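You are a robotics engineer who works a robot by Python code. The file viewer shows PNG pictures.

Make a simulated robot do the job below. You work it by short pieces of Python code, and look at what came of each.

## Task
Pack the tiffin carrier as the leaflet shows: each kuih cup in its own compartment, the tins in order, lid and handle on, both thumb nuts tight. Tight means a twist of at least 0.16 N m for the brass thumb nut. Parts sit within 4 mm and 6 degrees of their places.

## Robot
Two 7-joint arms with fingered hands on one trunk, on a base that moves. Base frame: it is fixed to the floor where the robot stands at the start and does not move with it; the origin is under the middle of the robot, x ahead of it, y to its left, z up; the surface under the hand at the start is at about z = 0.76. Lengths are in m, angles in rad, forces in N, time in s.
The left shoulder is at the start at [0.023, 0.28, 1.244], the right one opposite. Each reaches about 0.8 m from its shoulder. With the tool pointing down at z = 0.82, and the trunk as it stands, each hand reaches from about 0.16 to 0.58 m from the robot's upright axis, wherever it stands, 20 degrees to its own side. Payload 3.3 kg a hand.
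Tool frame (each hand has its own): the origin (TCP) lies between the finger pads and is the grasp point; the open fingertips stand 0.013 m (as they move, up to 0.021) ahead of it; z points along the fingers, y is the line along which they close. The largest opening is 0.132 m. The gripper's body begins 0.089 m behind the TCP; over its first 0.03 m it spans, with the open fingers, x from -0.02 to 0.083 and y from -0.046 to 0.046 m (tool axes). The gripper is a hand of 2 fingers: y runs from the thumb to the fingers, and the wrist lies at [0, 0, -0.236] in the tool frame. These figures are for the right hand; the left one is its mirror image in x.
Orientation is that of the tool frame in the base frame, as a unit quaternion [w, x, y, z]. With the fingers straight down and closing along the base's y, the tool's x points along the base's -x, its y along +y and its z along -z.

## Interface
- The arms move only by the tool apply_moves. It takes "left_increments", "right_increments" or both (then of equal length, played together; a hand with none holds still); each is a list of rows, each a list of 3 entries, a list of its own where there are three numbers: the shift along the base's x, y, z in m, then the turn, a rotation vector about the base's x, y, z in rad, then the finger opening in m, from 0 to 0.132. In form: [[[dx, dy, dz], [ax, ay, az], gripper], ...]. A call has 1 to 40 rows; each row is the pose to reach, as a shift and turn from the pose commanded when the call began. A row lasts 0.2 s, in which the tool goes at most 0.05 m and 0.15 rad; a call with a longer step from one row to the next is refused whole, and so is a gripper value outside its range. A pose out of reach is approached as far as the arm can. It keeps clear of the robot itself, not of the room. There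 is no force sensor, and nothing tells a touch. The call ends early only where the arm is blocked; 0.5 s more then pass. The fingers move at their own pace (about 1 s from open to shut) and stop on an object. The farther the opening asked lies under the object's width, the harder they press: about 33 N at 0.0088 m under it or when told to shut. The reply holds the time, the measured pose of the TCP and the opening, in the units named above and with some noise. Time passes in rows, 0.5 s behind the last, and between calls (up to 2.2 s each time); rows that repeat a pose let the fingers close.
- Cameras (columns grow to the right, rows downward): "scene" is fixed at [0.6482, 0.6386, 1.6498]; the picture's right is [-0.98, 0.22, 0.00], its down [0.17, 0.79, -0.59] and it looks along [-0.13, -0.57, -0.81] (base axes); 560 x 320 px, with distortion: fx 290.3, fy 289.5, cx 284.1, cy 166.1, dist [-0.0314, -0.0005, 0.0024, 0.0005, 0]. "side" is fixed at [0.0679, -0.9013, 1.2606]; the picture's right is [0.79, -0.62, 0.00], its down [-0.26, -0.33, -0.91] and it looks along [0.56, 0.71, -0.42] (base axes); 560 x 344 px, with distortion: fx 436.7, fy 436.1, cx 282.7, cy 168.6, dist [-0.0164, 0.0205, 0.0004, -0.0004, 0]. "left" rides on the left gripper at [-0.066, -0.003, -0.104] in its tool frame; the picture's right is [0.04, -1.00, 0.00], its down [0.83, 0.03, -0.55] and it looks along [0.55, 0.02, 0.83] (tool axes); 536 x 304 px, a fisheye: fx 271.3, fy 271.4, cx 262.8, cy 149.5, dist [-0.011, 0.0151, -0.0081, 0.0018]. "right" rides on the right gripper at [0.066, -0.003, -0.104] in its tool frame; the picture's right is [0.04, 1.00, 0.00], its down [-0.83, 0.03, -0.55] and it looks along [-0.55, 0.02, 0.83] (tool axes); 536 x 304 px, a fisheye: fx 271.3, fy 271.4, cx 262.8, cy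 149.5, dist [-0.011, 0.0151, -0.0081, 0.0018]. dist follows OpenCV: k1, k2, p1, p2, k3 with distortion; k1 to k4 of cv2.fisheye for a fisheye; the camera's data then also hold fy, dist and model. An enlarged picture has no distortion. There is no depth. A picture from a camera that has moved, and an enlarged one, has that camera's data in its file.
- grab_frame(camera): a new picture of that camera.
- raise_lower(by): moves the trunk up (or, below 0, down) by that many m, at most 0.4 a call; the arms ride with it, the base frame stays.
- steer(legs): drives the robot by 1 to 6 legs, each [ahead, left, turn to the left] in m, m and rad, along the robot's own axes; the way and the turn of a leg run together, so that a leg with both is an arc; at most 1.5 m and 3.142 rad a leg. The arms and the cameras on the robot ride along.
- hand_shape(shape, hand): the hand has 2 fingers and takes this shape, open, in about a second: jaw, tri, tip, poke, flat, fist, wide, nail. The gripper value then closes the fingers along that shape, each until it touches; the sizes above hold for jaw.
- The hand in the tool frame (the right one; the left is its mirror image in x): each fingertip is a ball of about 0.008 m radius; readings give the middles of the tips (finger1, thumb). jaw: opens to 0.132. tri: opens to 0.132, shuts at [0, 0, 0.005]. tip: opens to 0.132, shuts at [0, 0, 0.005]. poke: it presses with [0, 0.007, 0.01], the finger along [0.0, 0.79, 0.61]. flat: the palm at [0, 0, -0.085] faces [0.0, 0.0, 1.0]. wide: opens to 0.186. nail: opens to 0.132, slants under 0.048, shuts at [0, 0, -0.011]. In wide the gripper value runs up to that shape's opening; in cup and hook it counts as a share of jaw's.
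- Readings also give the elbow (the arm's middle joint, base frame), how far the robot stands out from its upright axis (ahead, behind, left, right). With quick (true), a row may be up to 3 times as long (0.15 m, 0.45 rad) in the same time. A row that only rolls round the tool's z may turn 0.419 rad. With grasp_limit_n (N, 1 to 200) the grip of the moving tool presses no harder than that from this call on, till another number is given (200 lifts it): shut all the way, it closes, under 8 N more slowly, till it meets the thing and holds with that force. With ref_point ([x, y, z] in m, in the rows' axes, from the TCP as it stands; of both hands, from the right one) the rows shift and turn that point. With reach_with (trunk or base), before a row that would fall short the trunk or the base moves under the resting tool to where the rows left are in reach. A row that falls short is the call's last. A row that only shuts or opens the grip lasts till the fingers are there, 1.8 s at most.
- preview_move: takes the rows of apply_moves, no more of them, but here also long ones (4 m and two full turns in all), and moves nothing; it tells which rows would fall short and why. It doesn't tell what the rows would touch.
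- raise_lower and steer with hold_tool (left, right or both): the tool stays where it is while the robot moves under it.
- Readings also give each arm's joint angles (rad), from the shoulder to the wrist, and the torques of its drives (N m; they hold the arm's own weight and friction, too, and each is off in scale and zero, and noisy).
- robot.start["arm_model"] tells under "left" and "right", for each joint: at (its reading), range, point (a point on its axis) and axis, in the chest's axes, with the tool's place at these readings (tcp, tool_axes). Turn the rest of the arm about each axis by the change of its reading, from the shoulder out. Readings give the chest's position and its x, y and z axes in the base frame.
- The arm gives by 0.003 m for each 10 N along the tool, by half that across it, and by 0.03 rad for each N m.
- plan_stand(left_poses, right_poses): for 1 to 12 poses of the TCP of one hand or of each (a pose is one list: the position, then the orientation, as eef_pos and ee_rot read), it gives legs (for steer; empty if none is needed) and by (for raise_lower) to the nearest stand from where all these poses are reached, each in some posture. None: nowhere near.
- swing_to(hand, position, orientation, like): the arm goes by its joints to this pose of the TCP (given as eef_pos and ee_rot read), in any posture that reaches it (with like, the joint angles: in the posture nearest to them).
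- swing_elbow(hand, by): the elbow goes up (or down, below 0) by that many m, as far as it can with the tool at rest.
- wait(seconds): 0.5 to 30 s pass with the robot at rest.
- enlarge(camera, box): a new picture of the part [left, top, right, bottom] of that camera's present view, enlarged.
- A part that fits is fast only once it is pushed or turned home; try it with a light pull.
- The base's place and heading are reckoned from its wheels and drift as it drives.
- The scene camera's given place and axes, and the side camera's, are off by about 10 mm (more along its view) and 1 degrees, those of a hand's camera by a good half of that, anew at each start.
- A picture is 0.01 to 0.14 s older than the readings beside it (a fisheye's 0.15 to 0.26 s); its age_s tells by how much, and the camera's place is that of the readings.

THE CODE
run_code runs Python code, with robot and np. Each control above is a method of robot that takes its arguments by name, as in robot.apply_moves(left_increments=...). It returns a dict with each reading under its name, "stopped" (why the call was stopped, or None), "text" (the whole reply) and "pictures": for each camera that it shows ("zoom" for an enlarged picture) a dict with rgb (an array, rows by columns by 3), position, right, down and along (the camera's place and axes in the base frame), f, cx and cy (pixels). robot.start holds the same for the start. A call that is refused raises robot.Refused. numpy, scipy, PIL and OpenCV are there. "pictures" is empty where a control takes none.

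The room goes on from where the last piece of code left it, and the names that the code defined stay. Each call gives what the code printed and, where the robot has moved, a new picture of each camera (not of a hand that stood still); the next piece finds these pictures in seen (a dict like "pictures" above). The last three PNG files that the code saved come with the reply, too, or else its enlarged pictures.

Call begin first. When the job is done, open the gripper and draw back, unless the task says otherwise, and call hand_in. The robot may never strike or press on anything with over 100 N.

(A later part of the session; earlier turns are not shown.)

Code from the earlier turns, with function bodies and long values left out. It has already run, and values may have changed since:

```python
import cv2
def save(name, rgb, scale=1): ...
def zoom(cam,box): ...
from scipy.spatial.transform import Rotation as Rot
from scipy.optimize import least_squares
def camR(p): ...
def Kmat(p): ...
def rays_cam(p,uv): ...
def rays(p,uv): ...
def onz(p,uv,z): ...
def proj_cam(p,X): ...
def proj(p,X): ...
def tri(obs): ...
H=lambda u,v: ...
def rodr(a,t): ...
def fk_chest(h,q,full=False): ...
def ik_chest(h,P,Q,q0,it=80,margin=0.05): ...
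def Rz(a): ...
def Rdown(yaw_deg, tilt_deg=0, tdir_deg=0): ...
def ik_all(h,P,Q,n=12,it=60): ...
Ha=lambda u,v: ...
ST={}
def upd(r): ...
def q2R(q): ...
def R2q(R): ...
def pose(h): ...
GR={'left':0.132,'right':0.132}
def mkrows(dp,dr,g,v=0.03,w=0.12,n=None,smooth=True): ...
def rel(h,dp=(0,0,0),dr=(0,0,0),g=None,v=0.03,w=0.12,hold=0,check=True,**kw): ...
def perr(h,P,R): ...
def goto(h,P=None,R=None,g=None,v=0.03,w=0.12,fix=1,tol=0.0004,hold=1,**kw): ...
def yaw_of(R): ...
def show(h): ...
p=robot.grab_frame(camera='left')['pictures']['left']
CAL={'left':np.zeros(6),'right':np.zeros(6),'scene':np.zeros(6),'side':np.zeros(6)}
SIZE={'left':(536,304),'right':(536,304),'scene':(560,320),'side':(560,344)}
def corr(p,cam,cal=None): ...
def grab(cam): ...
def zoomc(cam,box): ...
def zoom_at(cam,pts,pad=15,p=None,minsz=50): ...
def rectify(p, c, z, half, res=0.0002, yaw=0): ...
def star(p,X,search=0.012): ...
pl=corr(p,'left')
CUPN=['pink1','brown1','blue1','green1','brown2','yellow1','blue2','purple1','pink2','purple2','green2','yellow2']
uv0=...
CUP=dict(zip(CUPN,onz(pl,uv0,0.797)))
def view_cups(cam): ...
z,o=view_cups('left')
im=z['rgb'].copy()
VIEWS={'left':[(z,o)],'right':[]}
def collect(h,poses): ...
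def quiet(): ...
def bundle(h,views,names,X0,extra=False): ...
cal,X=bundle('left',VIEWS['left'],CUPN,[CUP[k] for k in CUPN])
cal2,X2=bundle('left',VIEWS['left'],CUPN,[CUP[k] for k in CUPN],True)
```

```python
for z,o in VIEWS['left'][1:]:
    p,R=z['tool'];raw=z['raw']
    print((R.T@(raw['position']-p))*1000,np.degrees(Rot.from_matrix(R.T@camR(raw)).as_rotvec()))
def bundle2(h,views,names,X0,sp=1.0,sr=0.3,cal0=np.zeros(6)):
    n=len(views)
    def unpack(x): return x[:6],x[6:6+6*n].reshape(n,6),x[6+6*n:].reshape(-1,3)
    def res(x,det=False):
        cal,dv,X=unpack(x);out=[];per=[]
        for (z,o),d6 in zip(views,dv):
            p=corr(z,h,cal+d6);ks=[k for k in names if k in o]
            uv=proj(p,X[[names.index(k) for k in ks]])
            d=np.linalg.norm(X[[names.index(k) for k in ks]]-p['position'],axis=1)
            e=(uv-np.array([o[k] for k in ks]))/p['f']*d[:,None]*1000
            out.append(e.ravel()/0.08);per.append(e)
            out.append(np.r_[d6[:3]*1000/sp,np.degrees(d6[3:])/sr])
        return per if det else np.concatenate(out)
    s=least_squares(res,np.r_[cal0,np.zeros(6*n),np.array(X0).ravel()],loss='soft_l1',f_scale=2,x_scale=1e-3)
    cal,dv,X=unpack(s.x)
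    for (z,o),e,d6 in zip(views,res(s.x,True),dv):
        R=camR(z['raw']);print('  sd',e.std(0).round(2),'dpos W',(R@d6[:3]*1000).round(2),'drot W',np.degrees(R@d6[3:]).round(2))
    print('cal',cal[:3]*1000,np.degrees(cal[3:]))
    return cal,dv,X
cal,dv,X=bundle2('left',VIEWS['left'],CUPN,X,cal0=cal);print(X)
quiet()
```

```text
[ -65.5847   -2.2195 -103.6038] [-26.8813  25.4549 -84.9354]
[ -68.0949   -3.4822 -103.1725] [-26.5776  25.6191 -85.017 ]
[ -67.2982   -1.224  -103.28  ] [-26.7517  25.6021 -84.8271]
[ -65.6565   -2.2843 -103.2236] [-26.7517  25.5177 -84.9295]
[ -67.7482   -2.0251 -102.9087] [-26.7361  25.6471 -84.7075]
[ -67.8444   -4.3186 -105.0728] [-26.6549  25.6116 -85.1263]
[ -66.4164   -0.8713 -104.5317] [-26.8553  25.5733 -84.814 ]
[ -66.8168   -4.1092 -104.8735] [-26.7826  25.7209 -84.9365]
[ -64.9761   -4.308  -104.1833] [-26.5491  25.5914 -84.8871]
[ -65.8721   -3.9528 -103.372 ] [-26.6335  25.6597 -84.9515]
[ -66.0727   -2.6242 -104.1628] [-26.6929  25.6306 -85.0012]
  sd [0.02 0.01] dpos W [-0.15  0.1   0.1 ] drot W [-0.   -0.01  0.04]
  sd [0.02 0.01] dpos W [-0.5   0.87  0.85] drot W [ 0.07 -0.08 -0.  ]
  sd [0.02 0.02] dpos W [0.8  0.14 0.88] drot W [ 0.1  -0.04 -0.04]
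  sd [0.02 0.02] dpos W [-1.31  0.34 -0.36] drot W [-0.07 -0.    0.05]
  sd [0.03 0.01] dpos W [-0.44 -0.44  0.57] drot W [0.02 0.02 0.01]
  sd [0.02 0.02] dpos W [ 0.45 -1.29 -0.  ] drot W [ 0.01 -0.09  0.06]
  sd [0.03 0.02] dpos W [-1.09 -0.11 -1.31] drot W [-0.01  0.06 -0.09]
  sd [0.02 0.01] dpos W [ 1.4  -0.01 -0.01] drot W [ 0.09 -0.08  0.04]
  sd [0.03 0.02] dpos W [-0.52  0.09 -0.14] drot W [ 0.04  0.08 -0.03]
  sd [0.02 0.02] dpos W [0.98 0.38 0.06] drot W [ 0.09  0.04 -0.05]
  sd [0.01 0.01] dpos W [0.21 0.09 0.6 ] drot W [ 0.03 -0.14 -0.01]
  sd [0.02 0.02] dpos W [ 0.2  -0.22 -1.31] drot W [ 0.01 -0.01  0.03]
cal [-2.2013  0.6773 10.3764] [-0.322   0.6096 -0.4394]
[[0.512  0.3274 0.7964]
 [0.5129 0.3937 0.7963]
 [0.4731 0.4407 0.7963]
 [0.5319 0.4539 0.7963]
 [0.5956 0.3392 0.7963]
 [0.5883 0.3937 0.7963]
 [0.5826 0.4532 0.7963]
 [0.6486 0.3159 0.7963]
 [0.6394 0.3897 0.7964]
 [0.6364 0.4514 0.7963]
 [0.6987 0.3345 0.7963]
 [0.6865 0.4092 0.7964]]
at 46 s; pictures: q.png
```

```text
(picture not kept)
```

```python
tg=[([0.52,0.39,0.92],Rdown(185)),([0.55,0.39,0.88],Rdown(230)),([0.56,0.39,0.92],Rdown(275)),([0.56,0.39,0.90],Rdown(200,22,10)),
 ([0.56,0.39,0.90],Rdown(135)),([0.56,0.39,0.92],Rdown(90)),([0.56,0.39,0.92],Rdown(90,20,90)),([0.56,0.39,0.90],Rdown(45)),([0.56,0.39,0.90],Rdown(0)),([0.6,0.39,0.90],Rdown(0,25,0)),([0.55,0.39,0.93],Rdown(60,20,-90))]
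meas=[(np.array([0.4772,0.4873,0.9704]),q2R([-0.001,0.995,0.096,0.001]))]+[z['tool'] for z,o in VIEWS['left'][1:]]
cmd=[meas[0]]
for k,(P,R) in enumerate(tg):
    cmd.append((cmd[-1][0]+np.array(P)-meas[k][0], R@meas[k][1].T@cmd[-1][1]))
for m,c_ in zip(meas,cmd): print('meas-cmd',((m[0]-c_[0])*1000).round(1),np.degrees(Rot.from_matrix(m[1]@c_[1].T).as_rotvec()).round(2))
true=[corr(z,'left',cal+d) for (z,o),d in zip(VIEWS['left'],dv)]
def handeye(tools,true):
    def res(x,det=False):
        G=Rot.from_rotvec(x[9:12]).as_matrix();out=[]
        for (p,R),c_ in zip(tools,true):
            Rc=G@camR(c_);pc=G@(c_['position']-[.58,.39,.8])+[.58,.39,.8]+x[6:9]
            Rt=Rc@Rot.from_rotvec(x[3:6]).as_matrix().T;pt=pc-Rt@x[:3]
            out.append(np.r_[(pt-p)*1000,np.degrees(Rot.from_matrix(Rt@R.T).as_rotvec())*4])
        return np.array(out) if det else np.array(out).ravel()
    s=least_squares(res,np.r_[-.066,-.003,-.104,np.radians([-26.7,25.6,-84.9]),np.zeros(6)],x_scale=1e-3)
    e=res(s.x,True);e[:,3:]/=4
    print('rms',np.sqrt((e**2).mean(0)).round(2),'mount',s.x[:3]*1000,np.degrees(s.x[3:6]),'world',s.x[6:9]*1000,np.degrees(s.x[9:]))
    return s.x,e
x1,e1=handeye(meas,true);print(e1.round(2))
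x2,e2=handeye(cmd,true);print(e2.round(2))
quiet()
```

```text
meas-cmd [0. 0. 0.] [0. 0. 0.]
meas-cmd [-0.9  0.3 -0.8] [0.23 0.01 0.16]
meas-cmd [-0.1  2.  -1. ] [-0.1   0.18 -0.04]
meas-cmd [-1.9  1.2 -0.4] [0.28 0.24 0.06]
meas-cmd [-2.   1.6 -1.2] [ 0.25 -0.12  0.1 ]
meas-cmd [-0.7  1.6 -0.5] [-0.01 -0.04  0.34]
meas-cmd [-2.3 -1.5 -0.5] [-0.36 -0.18 -0.15]
meas-cmd [-0.5  0.6 -1.2] [-0.24 -0.07 -0.03]
meas-cmd [-1.6  0.4 -2.3] [-0.18  0.01 -0.19]
meas-cmd [-1.   2.2 -1.3] [-0.24  0.48 -0.18]
meas-cmd [-1.5  2.2 -1.7] [-0.05  0.18 -0.13]
meas-cmd [-0.9 -0.5 -1. ] [-0.07  0.08 -0.06]
rms [0.53 0.64 0.78 0.06 0.1  0.07] mount [-60.4453  -0.3088 -94.8972] [-26.6438  26.2643 -85.5038] world [ 0.0143  0.6045 -0.5489] [0.0224 0.0202 0.0389]
[[ 0.1  -0.65 -1.52  0.09 -0.04  0.05]
 [ 0.85  0.61  0.86 -0.1  -0.09 -0.04]
 [-0.78  0.2   0.36  0.1   0.09  0.07]
 [ 0.43  0.32 -0.84 -0.02  0.02 -0.04]
 [ 0.61 -0.2   0.41 -0.02  0.05 -0.03]
 [-0.63 -0.61 -0.67  0.03 -0.16 -0.13]
 [ 0.49  1.69  0.    0.06  0.1   0.11]
 [-0.59 -0.15  0.66  0.03  0.07 -0.04]
 [ 0.31 -0.28  1.19 -0.03  0.17  0.01]
 [-0.52 -0.53  0.47  0.01 -0.04 -0.07]
 [-0.22 -0.6  -0.15 -0.02 -0.14  0.01]
 [-0.04  0.21 -0.78  0.03  0.02  0.11]]
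rms [0.48 0.62 0.54 0.1  0.11 0.12] mount [-60.0854  -0.1762 -94.8671] [-26.6919  26.4376 -85.2554] world [ 1.3427 -0.3968  0.6241] [ 0.0399 -0.085  -0.142 ]
[[ 0.78 -1.4  -0.65 -0.06 -0.01  0.06]
 [ 0.43  0.1   0.98 -0.01 -0.03  0.12]
 [-0.18  0.86  0.34 -0.2   0.16  0.03]
 [-0.41 -0.09 -0.25  0.13 -0.    0.03]
 [-0.78  0.33 -0.02  0.01 -0.08 -0.  ]
 [-0.57  0.53 -0.17  0.06 -0.1   0.22]
 [-0.6  -0.16  0.49 -0.12 -0.05 -0.03]
 [ 0.12  0.11  0.68 -0.03 -0.04 -0.03]
 [ 0.37 -0.47 -0.11  0.02  0.05 -0.17]
 [ 0.25  0.59  0.16 -0.07  0.17 -0.25]
 [ 0.05  0.41 -0.5  -0.   -0.22 -0.08]
 [ 0.54 -0.82 -0.96  0.19  0.09  0.04]]
at 46 s; pictures: q.png
```

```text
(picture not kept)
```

```python
CUP=dict(zip(CUPN,X)); CUP0={k:v.copy() for k,v in CUP.items()}
CAL['left']=cal.copy()
MOUNT={'left':(np.array([-60.3,-0.25,-94.9])/1000,Rot.from_rotvec(np.radians([-26.66,26.31,-85.42])).as_matrix())}
CMD={};NF={}
def resetcmd(h=None):
    for k in ([h] if h else ['left','right']): CMD[k]=pose(k);NF[k]=1
resetcmd()
CMD['left']=(cmd[-1][0]+[-0.0011,0.0008,-0.001],cmd[-1][1]);NF['left']=8
def blend(A,B,a):
    return A[0]+a*(B[0]-A[0]),Rot.from_rotvec(a*Rot.from_matrix(B[1]@A[1].T).as_rotvec()).as_matrix()@A[1]
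def dev(h):
    p,R=pose(h); return (p-CMD[h][0])*1000,np.degrees(Rot.from_matrix(R@CMD[h][1].T).as_rotvec())
def play(h,rows,check=True,learn=True,**kw):
    if check:
        t=robot.preview_move(**{h+'_increments':rows})['text']
        if 'every row is in reach' not in t: raise RuntimeError('preview: '+t)
    r=upd(robot.apply_moves(**{h+'_increments':rows},**kw)); GR[h]=rows[-1][2]
    if r.get('stopped'):
        resetcmd(h); raise RuntimeError('stopped: '+str(r['stopped']))
    dp,dr=np.array(rows[-1][0]),np.array(rows[-1][1])
    CMD[h]=(CMD[h][0]+dp,Rot.from_rotvec(dr).as_matrix()@CMD[h][1])
    d=dev(h)
    if np.linalg.norm(d[0])>4.5 or np.linalg.norm(d[1])>1.2: print('NOTE dev',h,d[0].round(1),d[1].round(2))
    elif learn and (np.linalg.norm(dp)>0.02 or np.linalg.norm(dr)>0.1):
        NF[h]=min(NF[h]+1,8);CMD[h]=blend(CMD[h],pose(h),1/NF[h])
    return r
def rel(h,dp=(0,0,0),dr=(0,0,0),g=None,v=0.03,w=0.12,hold=1,check=True,**kw):
    g=GR[h] if g is None else g
    dp=np.asarray(dp,float);dr=np.asarray(dr,float)
    n=max(1,int(np.ceil(max(np.linalg.norm(dp)/v,np.linalg.norm(dr)/w)-1e-9)))
    if n+hold>40:
        k=int(np.ceil(n/(39-hold)))
        for i in range(k): r=rel(h,dp/k,dr/k,g,v,w,hold,check,**kw)
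        return r
    rows=mkrows(dp,dr,g,n=n); rows+=[rows[-1]]*hold
    return play(h,rows,check and (np.linalg.norm(dp)>0.012 or np.linalg.norm(dr)>0.05),**kw)
def goto(h,P=None,R=None,g=None,**kw):
    kw.pop('fix',None)
    p,r=CMD[h]
    dp=np.zeros(3) if P is None else np.asarray(P,float)-p
    dr=np.zeros(3) if R is None else Rot.from_matrix(R@r.T).as_rotvec()
    return rel(h,dp,dr,g,**kw)
def show(h):
    p,R=CMD[h];d=dev(h); print(h,'cmd',p,'yaw %.1f'%yaw_of(R),'z',R[:,2].round(3),'dev',d[0].round(1),d[1].round(2),'w',ST[h+'_gripper_width'],'q',np.round(ST[h+'_joint angles'],2),'chest z',ST['chest position'][2])
goto('left',[0.42,0.45,1.0],Rdown(100)); show('left')
def collect(h,poses):
    for P,R in poses:
        try: goto(h,P,R,hold=2)
        except RuntimeError as e:
            print('skip',P,str(e)[:200]); 
            if 'stopped' in str(e): raise
            continue
        z,o=view_cups(h); z['tool']=pose(h); z['cmd']=CMD[h]; VIEWS[h].append((z,o)); print(len(o),'%.0f'%z['f'],end=' ');show(h)
collect('right',[([0.52,0.03,1.06],Rdown(70)),([0.55,0.06,1.02],Rdown(100))])
save('a.png',VIEWS['right'][-1][0]['rgb'])
```

```text
left cmd [0.4201 0.4499 1.0001] yaw 100.0 z [ 0.    -0.001 -1.   ] dev [ 0.6 -0.4  0.5] [-0.27 -0.17 -0.02] w 0.1317 q [ 2.12  0.8  -2.14  1.83 -1.31  0.3  -0.65] chest z 1.245
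12 937 right cmd [0.5201 0.0302 1.0611] yaw 69.9 z [-0.003 -0.001 -1.   ] dev [0.1 0.1 1. ] [-0.05  0.17 -0.1 ] w 0.1322 q [ 2.22 -0.01 -2.05  1.52 -1.11  0.66  0.52] chest z 1.2446
12 905 right cmd [0.5499 0.0598 1.0198] yaw 100.1 z [ 0.     0.001 -1.   ] dev [-0.3 -0.5 -0.5] [ 0.06 -0.05  0.26] w 0.1322 q [ 2.14 -0.17 -2.24  1.31 -0.94  0.71 -0.02] chest z 1.2446
at 53 s; pictures: scene, right, left, side, a.png
```

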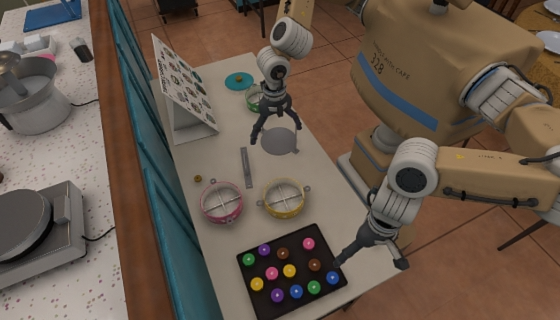

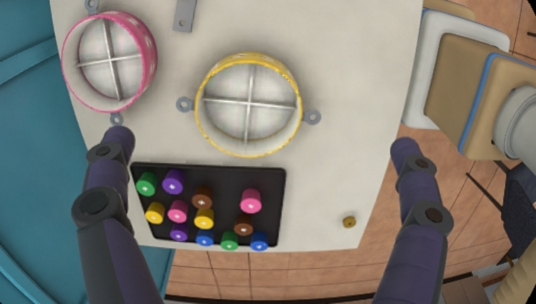

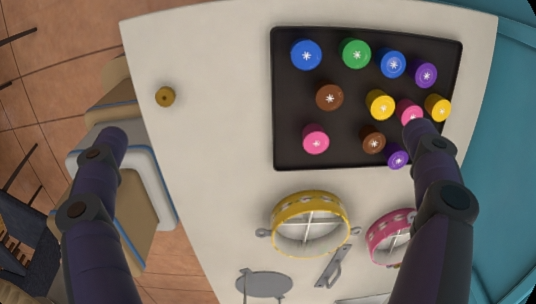

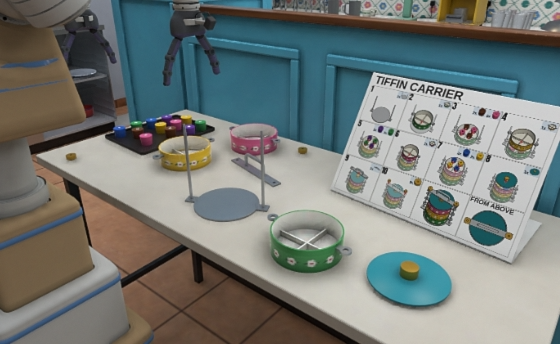

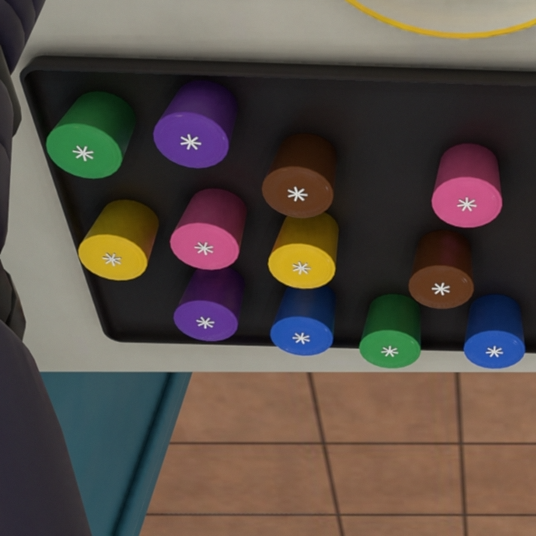

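```python
collect('right',[([0.53,0.07,0.97],Rdown(125)),([0.55,0.08,0.93],Rdown(85,15,85)),([0.56,0.08,0.95],Rdown(45)),([0.52,0.06,1.0],Rdown(80,20,60)),([0.56,0.08,0.92],Rdown(75)),([0.52,0.03,1.05],Rdown(110,15,120))])
def pnp(z,o,pts,h):
    ks=list(o)
    def res(x):
        p=corr(z,h,x);Xs=np.array([pts[k] for k in ks]);d=np.linalg.norm(Xs-p['position'],axis=1)
        return ((proj(p,Xs)-np.array([o[k] for k in ks]))/p['f']*d[:,None]*1000).ravel()
    s=least_squares(res,CAL[h],x_scale=1e-3,loss='soft_l1',f_scale=0.1)
    return s.x,res(s.x).std()
cs=[];ms=[]
for z,o in VIEWS['right']:
    x,sd=pnp(z,o,CUP,'right');p=corr(z,'right',x);cs.append(x)
    T=blend(z['cmd'],z['tool'],0.4)
    m=np.r_[T[1].T@(p['position']-T[0])*1000,np.degrees(Rot.from_matrix(T[1].T@camR(p)).as_rotvec())];ms.append(m)
    print((x[:3]*1000).round(1),np.degrees(x[3:]).round(2),'sd %.3f'%sd,m.round(2))
print(np.mean(ms,0),np.std(ms,0))
quiet()
```

```text
5 707 right cmd [0.5299 0.0698 0.97  ] yaw 125.0 z [-0.001  0.001 -1.   ] dev [-0.3 -0.8  0. ] [ 0.12  0.23 -0.02] w 0.1322 q [ 2.03 -0.18 -2.21  1.36 -0.93  0.57 -0.38] chest z 1.2439
12 826 right cmd [0.5501 0.08   0.9301] yaw 85.0 z [ 0.023  0.258 -0.966] dev [0.3 0.1 0.6] [-0.03 -0.11 -0.13] w 0.1322 q [ 1.81  0.08 -2.03  1.47 -0.88  0.22  0.19] chest z 1.2439
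8 610 right cmd [0.5599 0.0797 0.95  ] yaw 45.0 z [ 0. -0. -1.] dev [-0.5 -1.4  0.3] [-0.09 -0.04  0.15] w 0.1322 q [ 1.81 -0.23 -2.04  0.96 -1.25  0.47  0.65] chest z 1.2439
12 951 right cmd [0.5197 0.0598 1.0001] yaw 81.2 z [ 0.171  0.296 -0.94 ] dev [-2.  -1.3  0.6] [0.01 0.02 0.24] w 0.1322 q [ 1.96  0.23 -1.87  1.89 -1.02  0.02  0.5 ] chest z 1.2426
12 714 right cmd [0.56   0.0797 0.9199] yaw 75.0 z [-0.  0. -1.] dev [ 0.  -1.9 -0.4] [0.08 0.06 0.04] w 0.1322 q [ 1.78 -0.24 -2.13  1.   -1.14  0.48  0.19] chest z 1.2426
10 942 right cmd [0.52   0.03   1.0502] yaw 109.6 z [-0.129  0.225 -0.966] dev [-0.3 -0.1  1.5] [ 0.41 -0.06 -0.13] w 0.1322 q [ 2.09  0.24 -1.94  1.61 -1.03  0.59 -0.23] chest z 1.2428
[-0.8  0.9  6.7] [-0.16  0.13 -0.12] sd 0.034 [ 63.51  -1.85 -99.42 -26.9  -25.65  84.74]
[-2.1  0.2  3. ] [-0.21  0.05 -0.1 ] sd 0.030 [  63.98   -4.03 -100.14  -26.85  -25.82   84.7 ]
[-4.6 -1.   2.7] [-0.15  0.23 -0.12] sd 0.022 [  64.6    -6.15 -101.59  -27.    -25.63   84.68]
[-1.9 -1.5  3.9] [-0.45 -0.   -0.04] sd 0.021 [  65.92   -2.23 -100.71  -26.92  -25.86   84.83]
[ 1.3 -0.6  2.1] [-0.12  0.13 -0.16] sd 0.036 [  66.27   -0.85 -101.68  -27.01  -25.54   84.67]
[-1.6 -1.5  6.1] [-0.22  0.1  -0.27] sd 0.026 [ 64.3   -2.76 -98.97 -26.9  -25.75  84.55]
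[-1.1  2.   3.9] [ 0.02  0.33 -0.01] sd 0.037 [  64.66   -2.48 -101.97  -26.97  -25.33   84.66]
[-2.7 -1.4  4.3] [-0.13  0.15 -0.37] sd 0.031 [ 64.27  -4.63 -99.19 -26.79 -25.81  84.57]
[  64.689    -3.1226 -100.4589  -26.9191  -25.6732   84.676 ] [0.8845 1.5962 1.1267 0.0703 0.1657 0.0857]
at 64 s; pictures: scene, right, side, q.png
```

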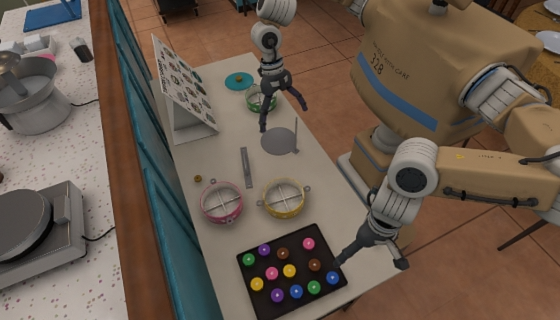

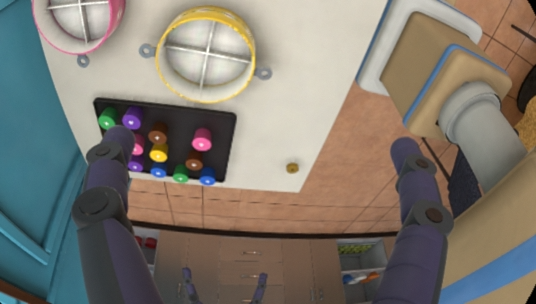

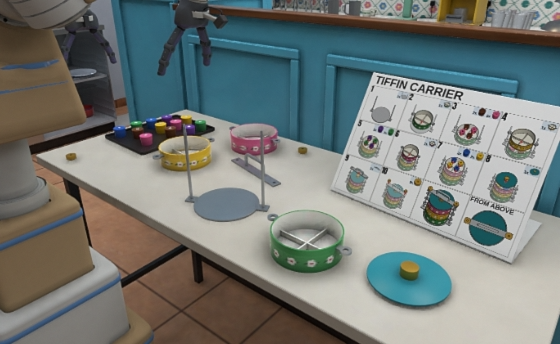

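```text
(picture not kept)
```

```python
trueR=[corr(z,'right',x) for (z,o),x in zip(VIEWS['right'],cs)]
toolsR=[blend(z['cmd'],z['tool'],0.4) for z,o in VIEWS['right']]
def handeye2(tools,true,m0):
    def res(x,det=False):
        G=Rot.from_rotvec(x[9:12]).as_matrix();out=[]
        for (p,R),c_ in zip(tools,true):
            Rc=G@camR(c_);pc=G@(c_['position']-[.55,.06,1.0])+[.55,.06,1.0]+x[6:9]
            Rt=Rc@Rot.from_rotvec(x[3:6]).as_matrix().T;pt=pc-Rt@x[:3]
            out.append(np.r_[(pt-p)*1000,np.degrees(Rot.from_matrix(Rt@R.T).as_rotvec())*4])
        return np.array(out) if det else np.r_[np.array(out).ravel(),x[6:9]*1000/3*0.6,np.degrees(x[9:])/0.3*0.6]
    s=least_squares(res,np.r_[m0,np.zeros(6)],x_scale=1e-3)
    e=res(s.x,True);e[:,3:]/=4
    print('rms',np.sqrt((e**2).mean(0)).round(2),'mount',s.x[:3]*1000,np.degrees(s.x[3:6]),'world',s.x[6:9]*1000,np.degrees(s.x[9:]))
    return s.x
xr=handeye2(toolsR,trueR,np.r_[.065,-.003,-.1,np.radians([-26.9,-25.7,84.7])])
MOUNT['right']=(xr[:3],Rot.from_rotvec(xr[3:6]).as_matrix())
def intool(p,h):
    q=dict(p);q['position']=MOUNT[h][0];q['right'],q['down'],q['along']=MOUNT[h][1].T;return q
def draw(im,p,X,col=(255,0,0),sc=1,closed=False,dots=False):
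    uv=(proj(p,X)+.5)*sc-.5
    uv=np.clip(uv,-1e4,1e4)
    if dots:
        for u in uv: cv2.circle(im,(int(u[0]*16),int(u[1]*16)),24,col,-1,cv2.LINE_AA,4)
    else: cv2.polylines(im,[np.round(uv*16).astype(np.int32)],closed,col,1,cv2.LINE_AA,4)
def circ(c,r,n=(0,0,1),k=72):
    n=np.array(n,float);n/=np.linalg.norm(n);a=np.cross(n,[1,0,0] if abs(n[0])<.9 else [0,1,0]);a/=np.linalg.norm(a);b=np.cross(n,a)
    t=np.linspace(0,2*np.pi,k+1)[:,None];return np.array(c)+r*(np.cos(t)*a+np.sin(t)*b)
def tipview(h):
    out=[];p=intool(grab(h),h)
    for t in ST[h+'_fingertips']:
        z=intool(zoom_at(h,[t],40,p),h);im=z['rgb'].copy()
        draw(im,z,circ(t,0.008,np.array(t)-z['position']));out.append(im)
    return np.hstack(out)
save('a.png',np.vstack([tipview('left'),tipview('right')]))
print(ST['left_fingertips'],ST['right_fingertips'])
```

```text
rms [0.36 0.66 0.84 0.08 0.11 0.09] mount [  68.4583   -4.3808 -101.6487] [-26.9229 -25.5882  84.4018] world [ 0.7806 -4.3119  0.7536] [-0.037  -0.06    0.2803]
[[-0.0005, 0.0744, 0.0047], [0.0003, -0.075, 0.0055]] [[0.0008, 0.0733, 0.0044], [-0.0001, -0.0734, 0.0044]]
at 64 s; pictures: a.png
```

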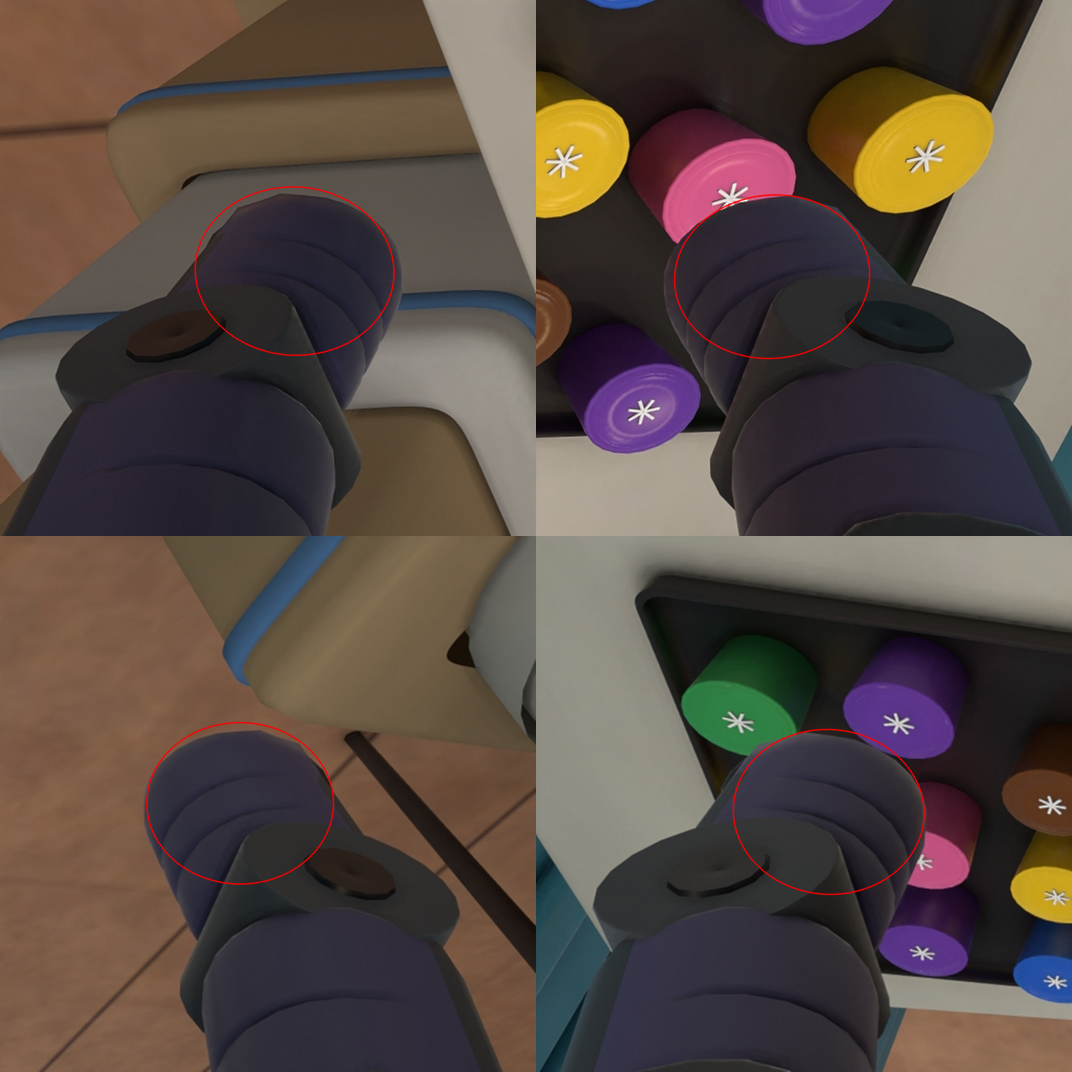

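```python
NOM={'left':(np.array([-66.3,-2.7,-103.7])/1000,Rot.from_rotvec(np.radians([-26.72,25.60,-84.92])).as_matrix()),
     'right':(np.array([66.3,-2.7,-103.7])/1000,Rot.from_rotvec(np.radians([-26.72,-25.60,84.92])).as_matrix())}
print(np.mean([np.r_[z['tool'][1].T@(z['raw']['position']-z['tool'][0])*1000,np.degrees(Rot.from_matrix(z['tool'][1].T@camR(z['raw'])).as_rotvec())] for z,o in VIEWS['right']],0))
USECMD={'left':True,'right':True}
def fix(p,cam):
    if cam not in MOUNT: return corr(p,cam)
    q=dict(p);q['raw']={k:p[k] for k in('position','right','down','along')};q['cam']=cam
    R=camR(p);U,_,Vt=np.linalg.svd(R);R=U@Vt
    Rt=R@NOM[cam][1].T;Tc=(np.array(p['position'])-Rt@NOM[cam][0],Rt)
    T=blend(pose(cam),Tc,0.5)
    d=dev(cam)
    if USECMD[cam] and np.linalg.norm(d[0])<4.5 and np.linalg.norm(d[1])<1.2: T=blend(T,CMD[cam],0.5)
    q['T']=T;q['cmd']=CMD[cam]
    q['position']=T[0]+T[1]@MOUNT[cam][0];q['right'],q['down'],q['along']=(T[1]@MOUNT[cam][1]).T
    return q
def grab(cam): return fix(robot.grab_frame(camera=cam)['pictures'][cam],cam)
def zoomc(cam,box):
    W,Hh=SIZE[cam]
    box=[max(0,int(box[0])),max(0,int(box[1])),min(W,int(np.ceil(box[2]))),min(Hh,int(np.ceil(box[3])))]
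    return fix(robot.enlarge(camera=cam,box=box)['pictures']['zoom'],cam)
RODS0=np.array([[0.4565,-0.051,0.765],[0.5637,-0.1888,0.765],[0.4565,-0.051,0.948],[0.5637,-0.1888,0.948]])
RV=[]
def rodview():
    p=grab('right');zs=[zoom_at('right',[X],30,p) for X in RODS0];RV.append((p,zs));return zs
goto('right',[0.50,-0.12,1.04],Rdown(38),hold=2);show('right');zs=rodview()
save('a.png',np.vstack([np.hstack([z['rgb'] for z in zs[:2]]),np.hstack([z['rgb'] for z in zs[2:]])]))
```

```text
[  66.3003   -1.5999 -103.8352  -26.685   -25.5949   84.9258]
right cmd [ 0.5    -0.1201  1.0402] yaw 38.0 z [-0. -0. -1.] dev [-0.3 -0.8  1.1] [-0.16  0.16 -0.07] w 0.1322 q [ 2.22  0.51 -2.01  2.06 -1.22  0.44  1.06] chest z 1.2432
at 67 s; pictures: scene, right, side, a.png
```

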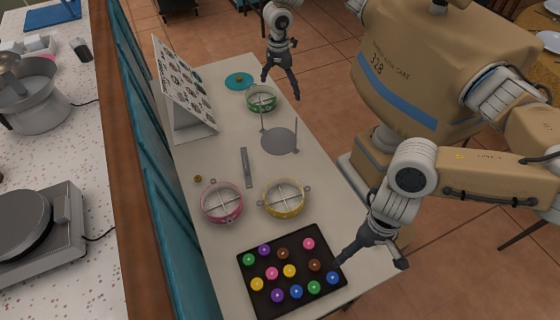

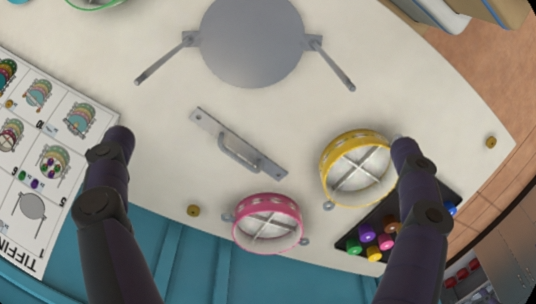

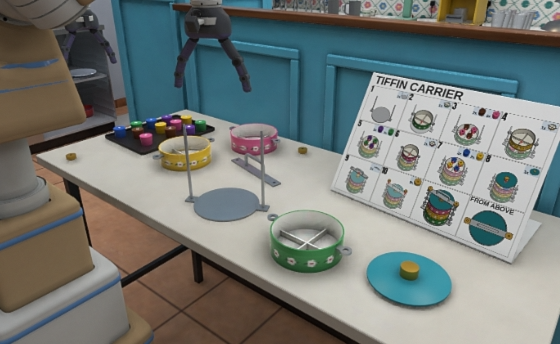

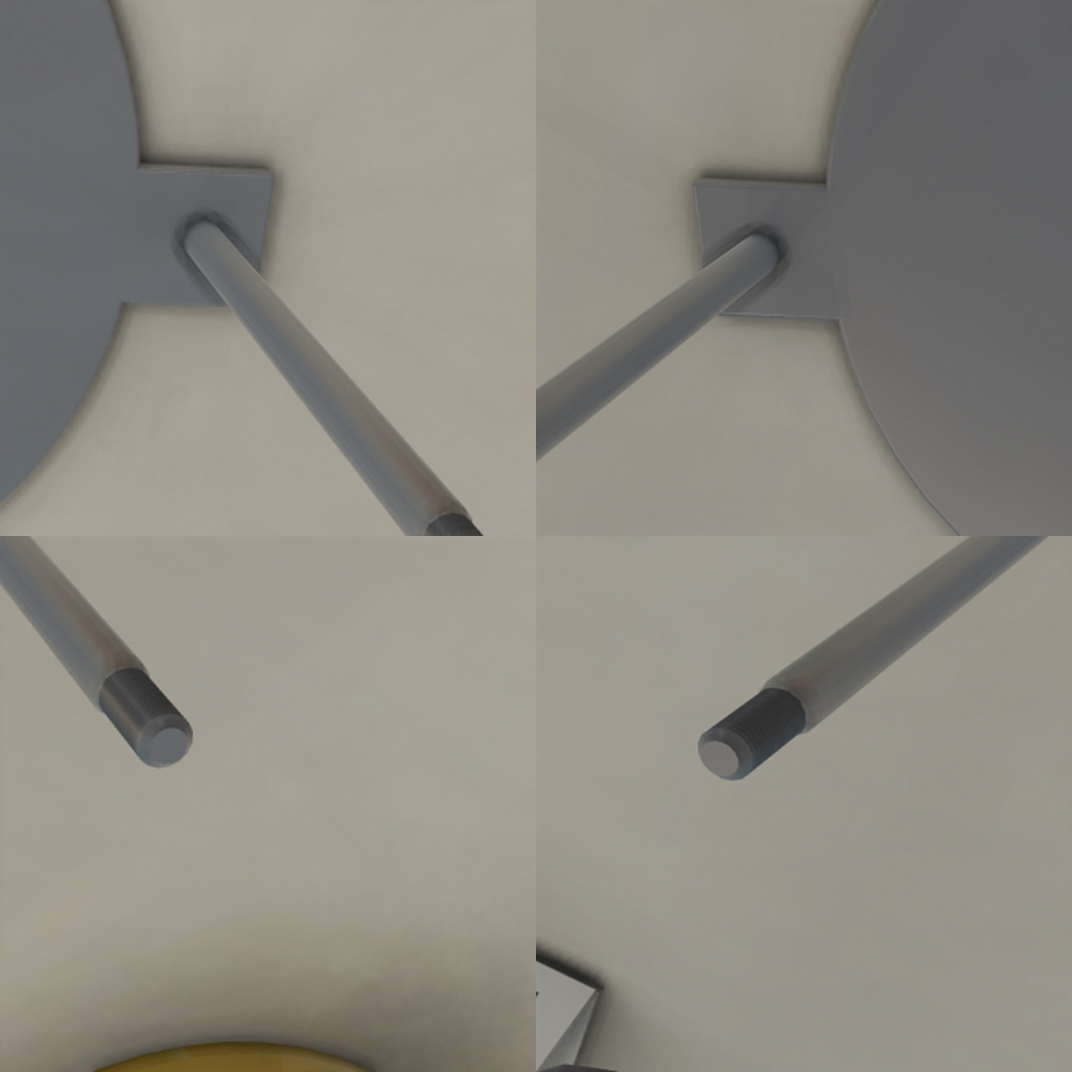

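```python
NOM['right']=(np.array([66.3,-2.0,-103.8])/1000,NOM['right'][1])
goto('right',[0.43,-0.18,1.0],Rdown(38),hold=2);show('right');zs=rodview()
save('a.png',np.vstack([np.hstack([z['rgb'] for z in zs[:2]]),np.hstack([z['rgb'] for z in zs[2:]])]))
goto('right',[0.50,-0.125,1.04],Rdown(-50),hold=2)
goto('right',[0.53,-0.10,1.02],Rdown(-140),hold=2);show('right');zs=rodview()
save('b.png',np.vstack([np.hstack([z['rgb'] for z in zs[:2]]),np.hstack([z['rgb'] for z in zs[2:]])]))
```

```text
right cmd [ 0.4299 -0.1802  0.9999] yaw 38.0 z [-0.    -0.001 -1.   ] dev [-0.9 -1.  -0.4] [-0.22  0.03  0.06] w 0.1322 q [ 2.22  0.73 -2.04  2.49 -1.19  0.26  1.25] chest z 1.2409
Traceback (most recent call last):
  File "code23", line 6, in <module>
    goto('right',[0.53,-0.10,1.02],Rdown(-140),hold=2);show('right');zs=rodview()
    ~~~~^^^^^^^^^^^^^^^^^^^^^^^^^^^^^^^^^^^^^^^^^^^^^^
  File "code19", line 43, in goto
    return rel(h,dp,dr,g,**kw)
  File "code19", line 37, in rel
    return play(h,rows,check and (np.linalg.norm(dp)>0.012 or np.linalg.norm(dr)>0.05),**kw)
  File "code19", line 17, in play
    if 'every row is in reach' not in t: raise RuntimeError('preview: '+t)
                                         ^^^^^^^^^^^^^^^^^^^^^^^^^^^^^^^^^
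RuntimeError: preview: right hand would fall short: row 6, 7, 8, 9, 10, 11, 12, 13, 14, 15, 16 (row 6: joint 5, 7 at its end (1 is at the shoulder); short by 0.004 m and 0.157 rad; another posture of the arm reaches the last pose; with reach_with the robot looks for a place from which the rows are in reach)
right fingertips at the last pose, as now bent (base frame): [[0.577, -0.156, 1.015], [0.482, -0.043, 1.015]]
at 71 s; pictures: scene, right, side, a.png
```

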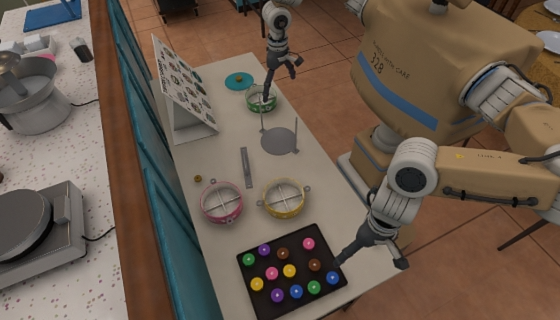

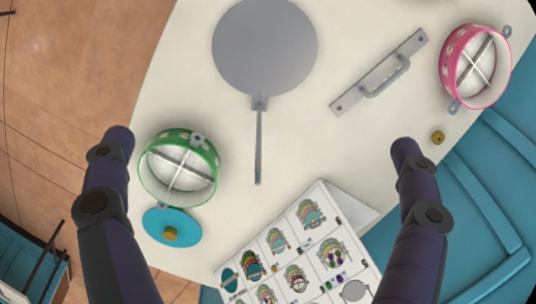

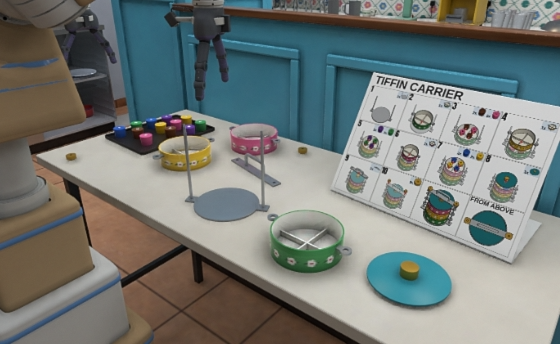

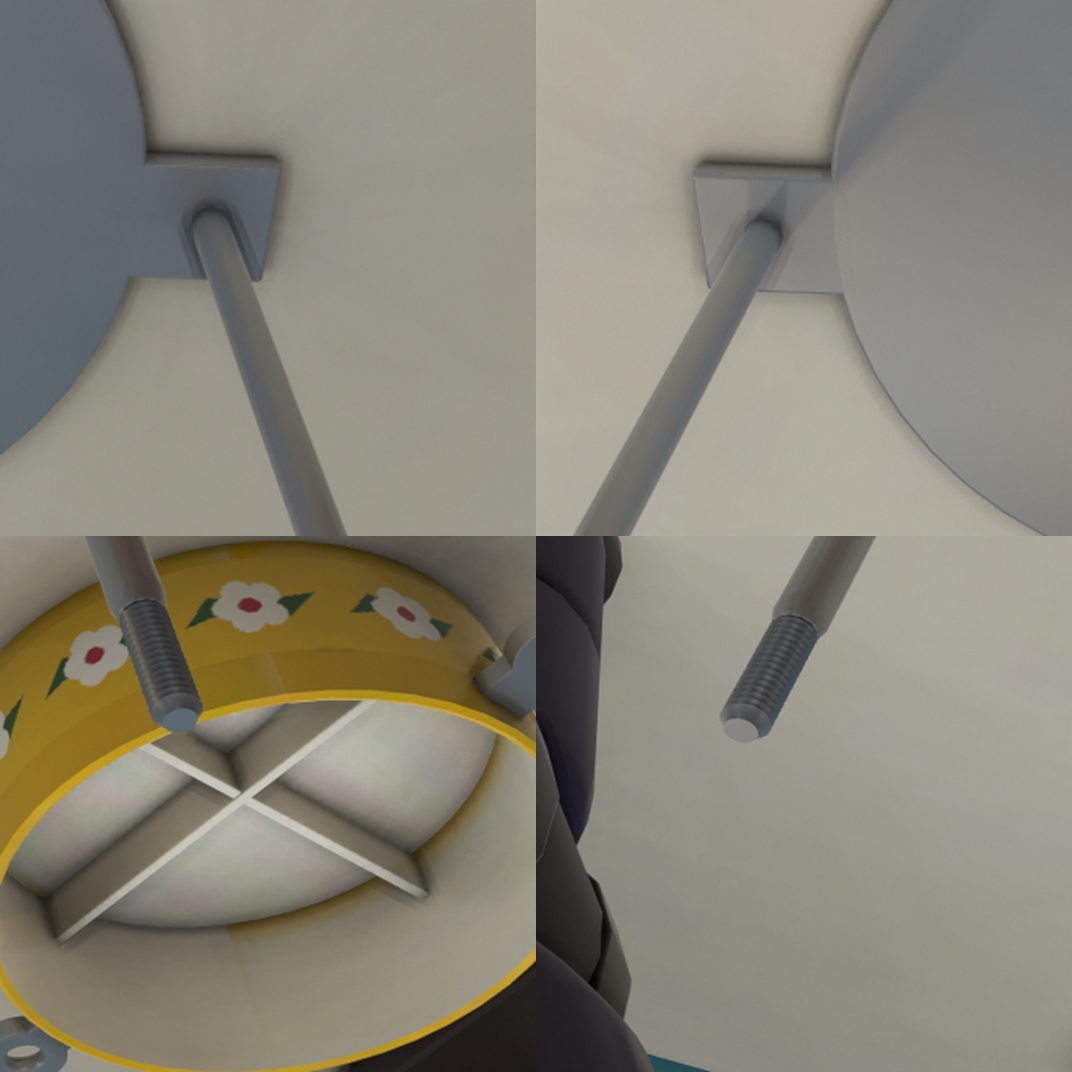

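```python
goto('right',[0.51,-0.12,1.04],Rdown(80),hold=1)
goto('right',[0.56,-0.08,1.02],Rdown(218),hold=2);show('right');zs=rodview()
save('b.png',np.vstack([np.hstack([z['rgb'] for z in zs[:2]]),np.hstack([z['rgb'] for z in zs[2:]])]))
```

```text
right cmd [ 0.5601 -0.0798  1.0201] yaw -142.0 z [-0. -0. -1.] dev [0.8 1.2 1. ] [-0.16  0.16 -0.07] w 0.1322 q [ 2.22  0.26 -2.26  1.71 -0.99  0.54 -2.2 ] chest z 1.243
at 81 s; pictures: scene, right, side, b.png
```

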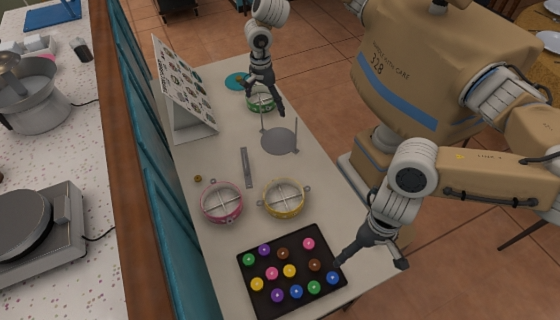

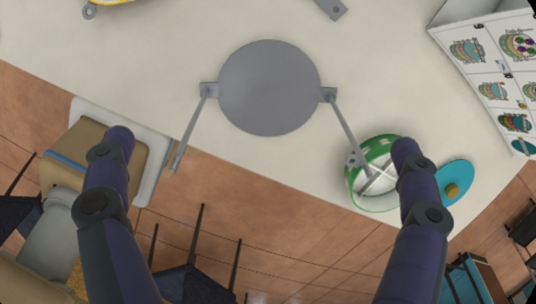

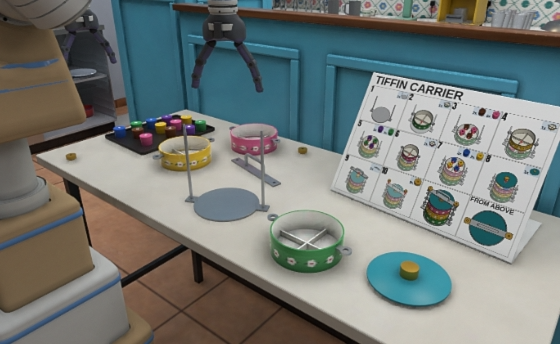

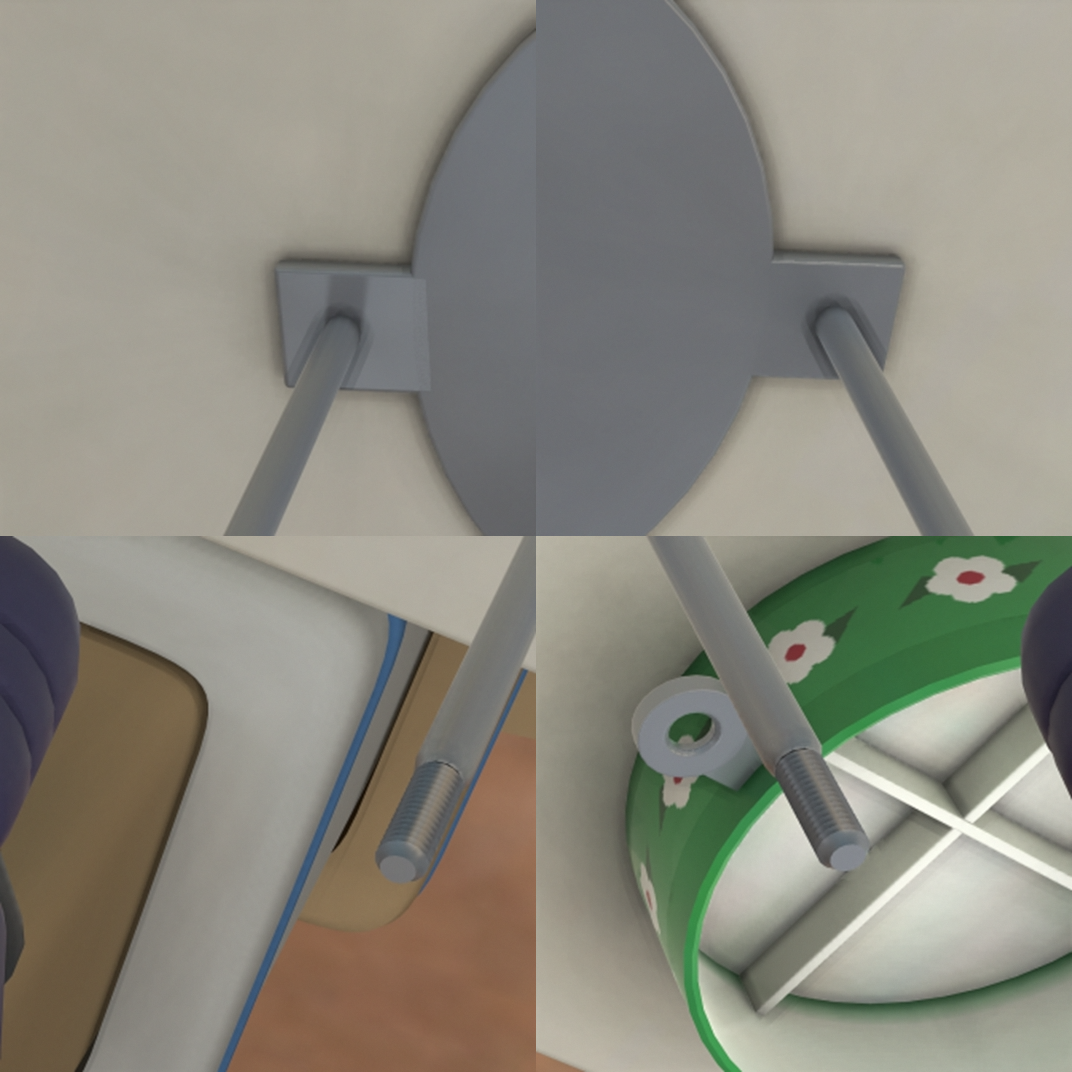

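```python
obs=[[(203,240),(223,254),(169,210),(183,223)],[(211,223),(229,234),(180,184),(203,194)],[(342,331),(297,322),(399,331),(310,321)]]
RODS=[]
for j in range(4):
    Xj,e=tri([(RV[i][1][j],obs[i][j]) for i in range(3)]);RODS.append(Xj);print(Xj,np.round(np.array(e)*1000,2))
RODS=np.array(RODS)
for k in (0,2):
    d=RODS[k+1]-RODS[k];print(np.linalg.norm(d),np.degrees(np.arctan2(d[1],d[0])),(RODS[k]+RODS[k+1])/2)
print('thread start',tri([(RV[0][1][2],(124,156)),(RV[1][1][2],(142,80)),(RV[2][1][2],(439,240))]))
goto('right',[0.53,-0.2,1.04],Rdown(100))
goto('right',[0.50,-0.375,0.96],Rdown(11),hold=2);show('right')
GT=np.array([0.538,-0.367,0.81])
GV=[zoom_at('right',np.vstack([circ(GT,0.1),circ(GT-[0,0,.05],0.07)]),3)]
save('a.png',GV[0]['rgb'],2)
```

```text
[ 0.456  -0.0647  0.7649] [1.14 0.88 0.42]
[ 0.5637 -0.201   0.7657] [1.51 1.17 0.44]
[ 0.4562 -0.0649  0.9475] [1.   0.82 0.62]
[ 0.5635 -0.2007  0.948 ] [1.05 0.79 0.42]
0.17376237821940174 -51.69789145815471 [ 0.5098 -0.1329  0.7653]
0.1731017509501787 -51.694987924084835 [ 0.5098 -0.1328  0.9477]
thread start (array([ 0.4562, -0.0648,  0.9304]), [0.0009039357119055196, 0.0007427299494955181, 0.0005083980933931074])
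right cmd [ 0.5    -0.3748  0.9599] yaw 11.0 z [ 0.     0.001 -1.   ] dev [ 0.1  1.2 -0.7] [ 0.21 -0.08  0.12] w 0.1322 q [ 2.24  1.32 -2.26  2.03 -1.45  0.11  0.68] chest z 1.2438
at 89 s; pictures: scene, right, side, a.png
```

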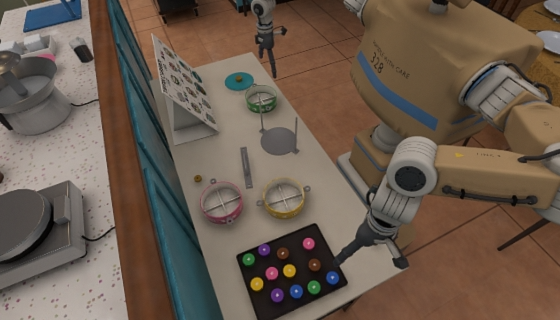

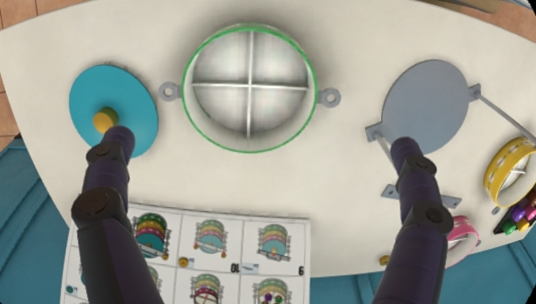

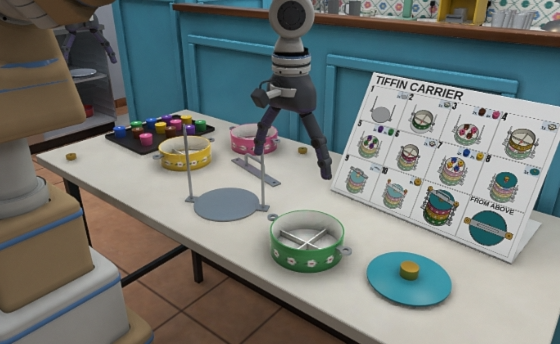

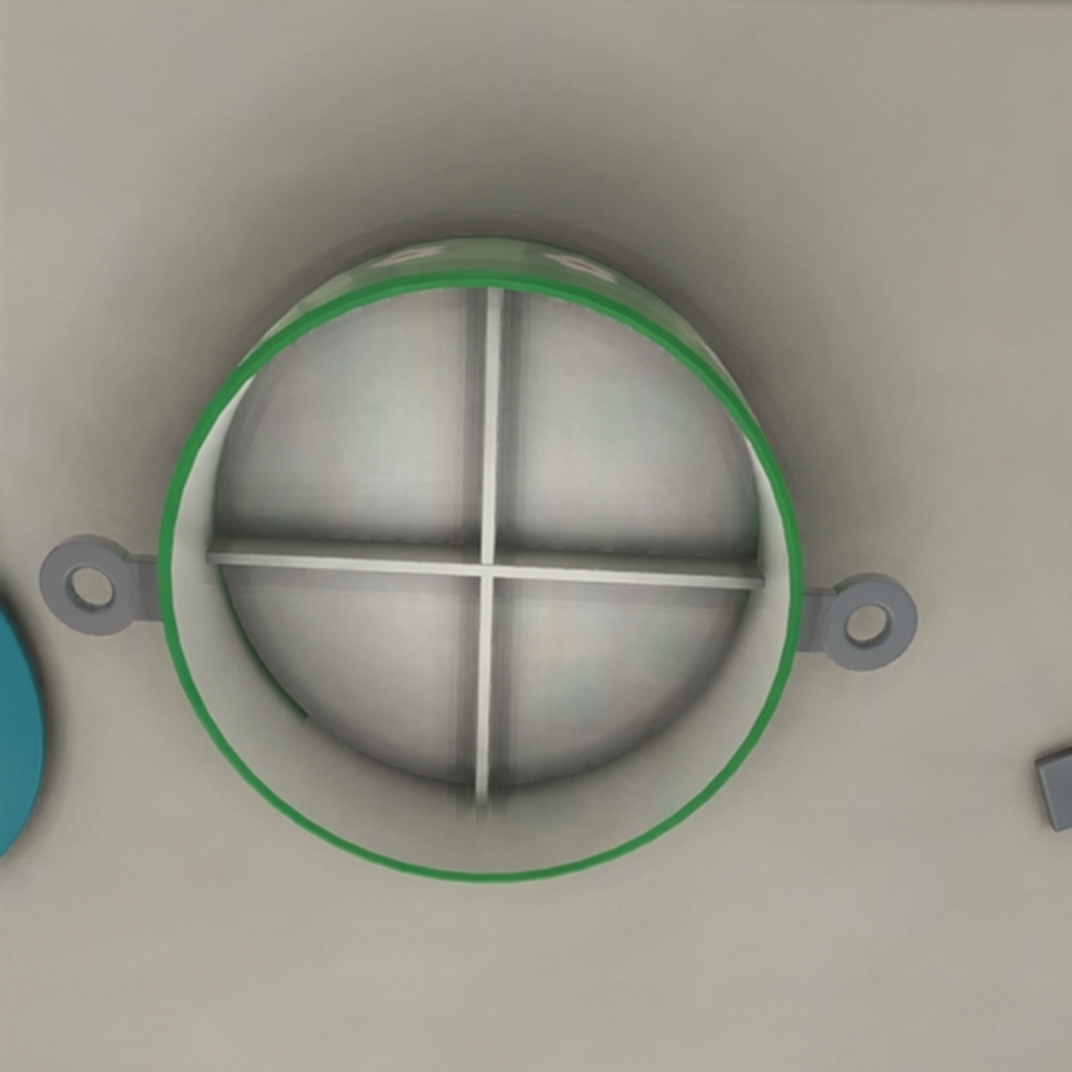

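```python
goto('right',[0.42,-0.40,0.88],Rdown(11),hold=2);show('right')
GV.append(zoom_at('right',np.vstack([circ(GT,0.1),circ(GT-[0,0,.05],0.07)]),3));save('a.png',GV[-1]['rgb'],2)
goto('right',[0.50,-0.39,0.96],Rdown(100))
goto('right',[0.57,-0.37,0.93],Rdown(190),hold=2);show('right')
GV.append(zoom_at('right',np.vstack([circ(GT,0.1),circ(GT-[0,0,.05],0.07)]),3));save('b.png',GV[-1]['rgb'],2)
```

```text
right cmd [ 0.42   -0.4     0.8801] yaw 11.0 z [-0.  0. -1.] dev [0.1 0.4 0.7] [0.2  0.02 0.12] w 0.1322 q [ 2.1   1.64 -2.33  2.2  -1.38 -0.17  0.57] chest z 1.2438
right cmd [ 0.5699 -0.37    0.9299] yaw -170.0 z [-0.001 -0.    -1.   ] dev [-0.8 -0.2 -0.5] [-0.13  0.39  0.09] w 0.1322 q [ 2.03  1.09 -2.28  1.66 -1.25  0.18 -2.58] chest z 1.2468
at 97 s; pictures: scene, right, side, a.png, b.png
```

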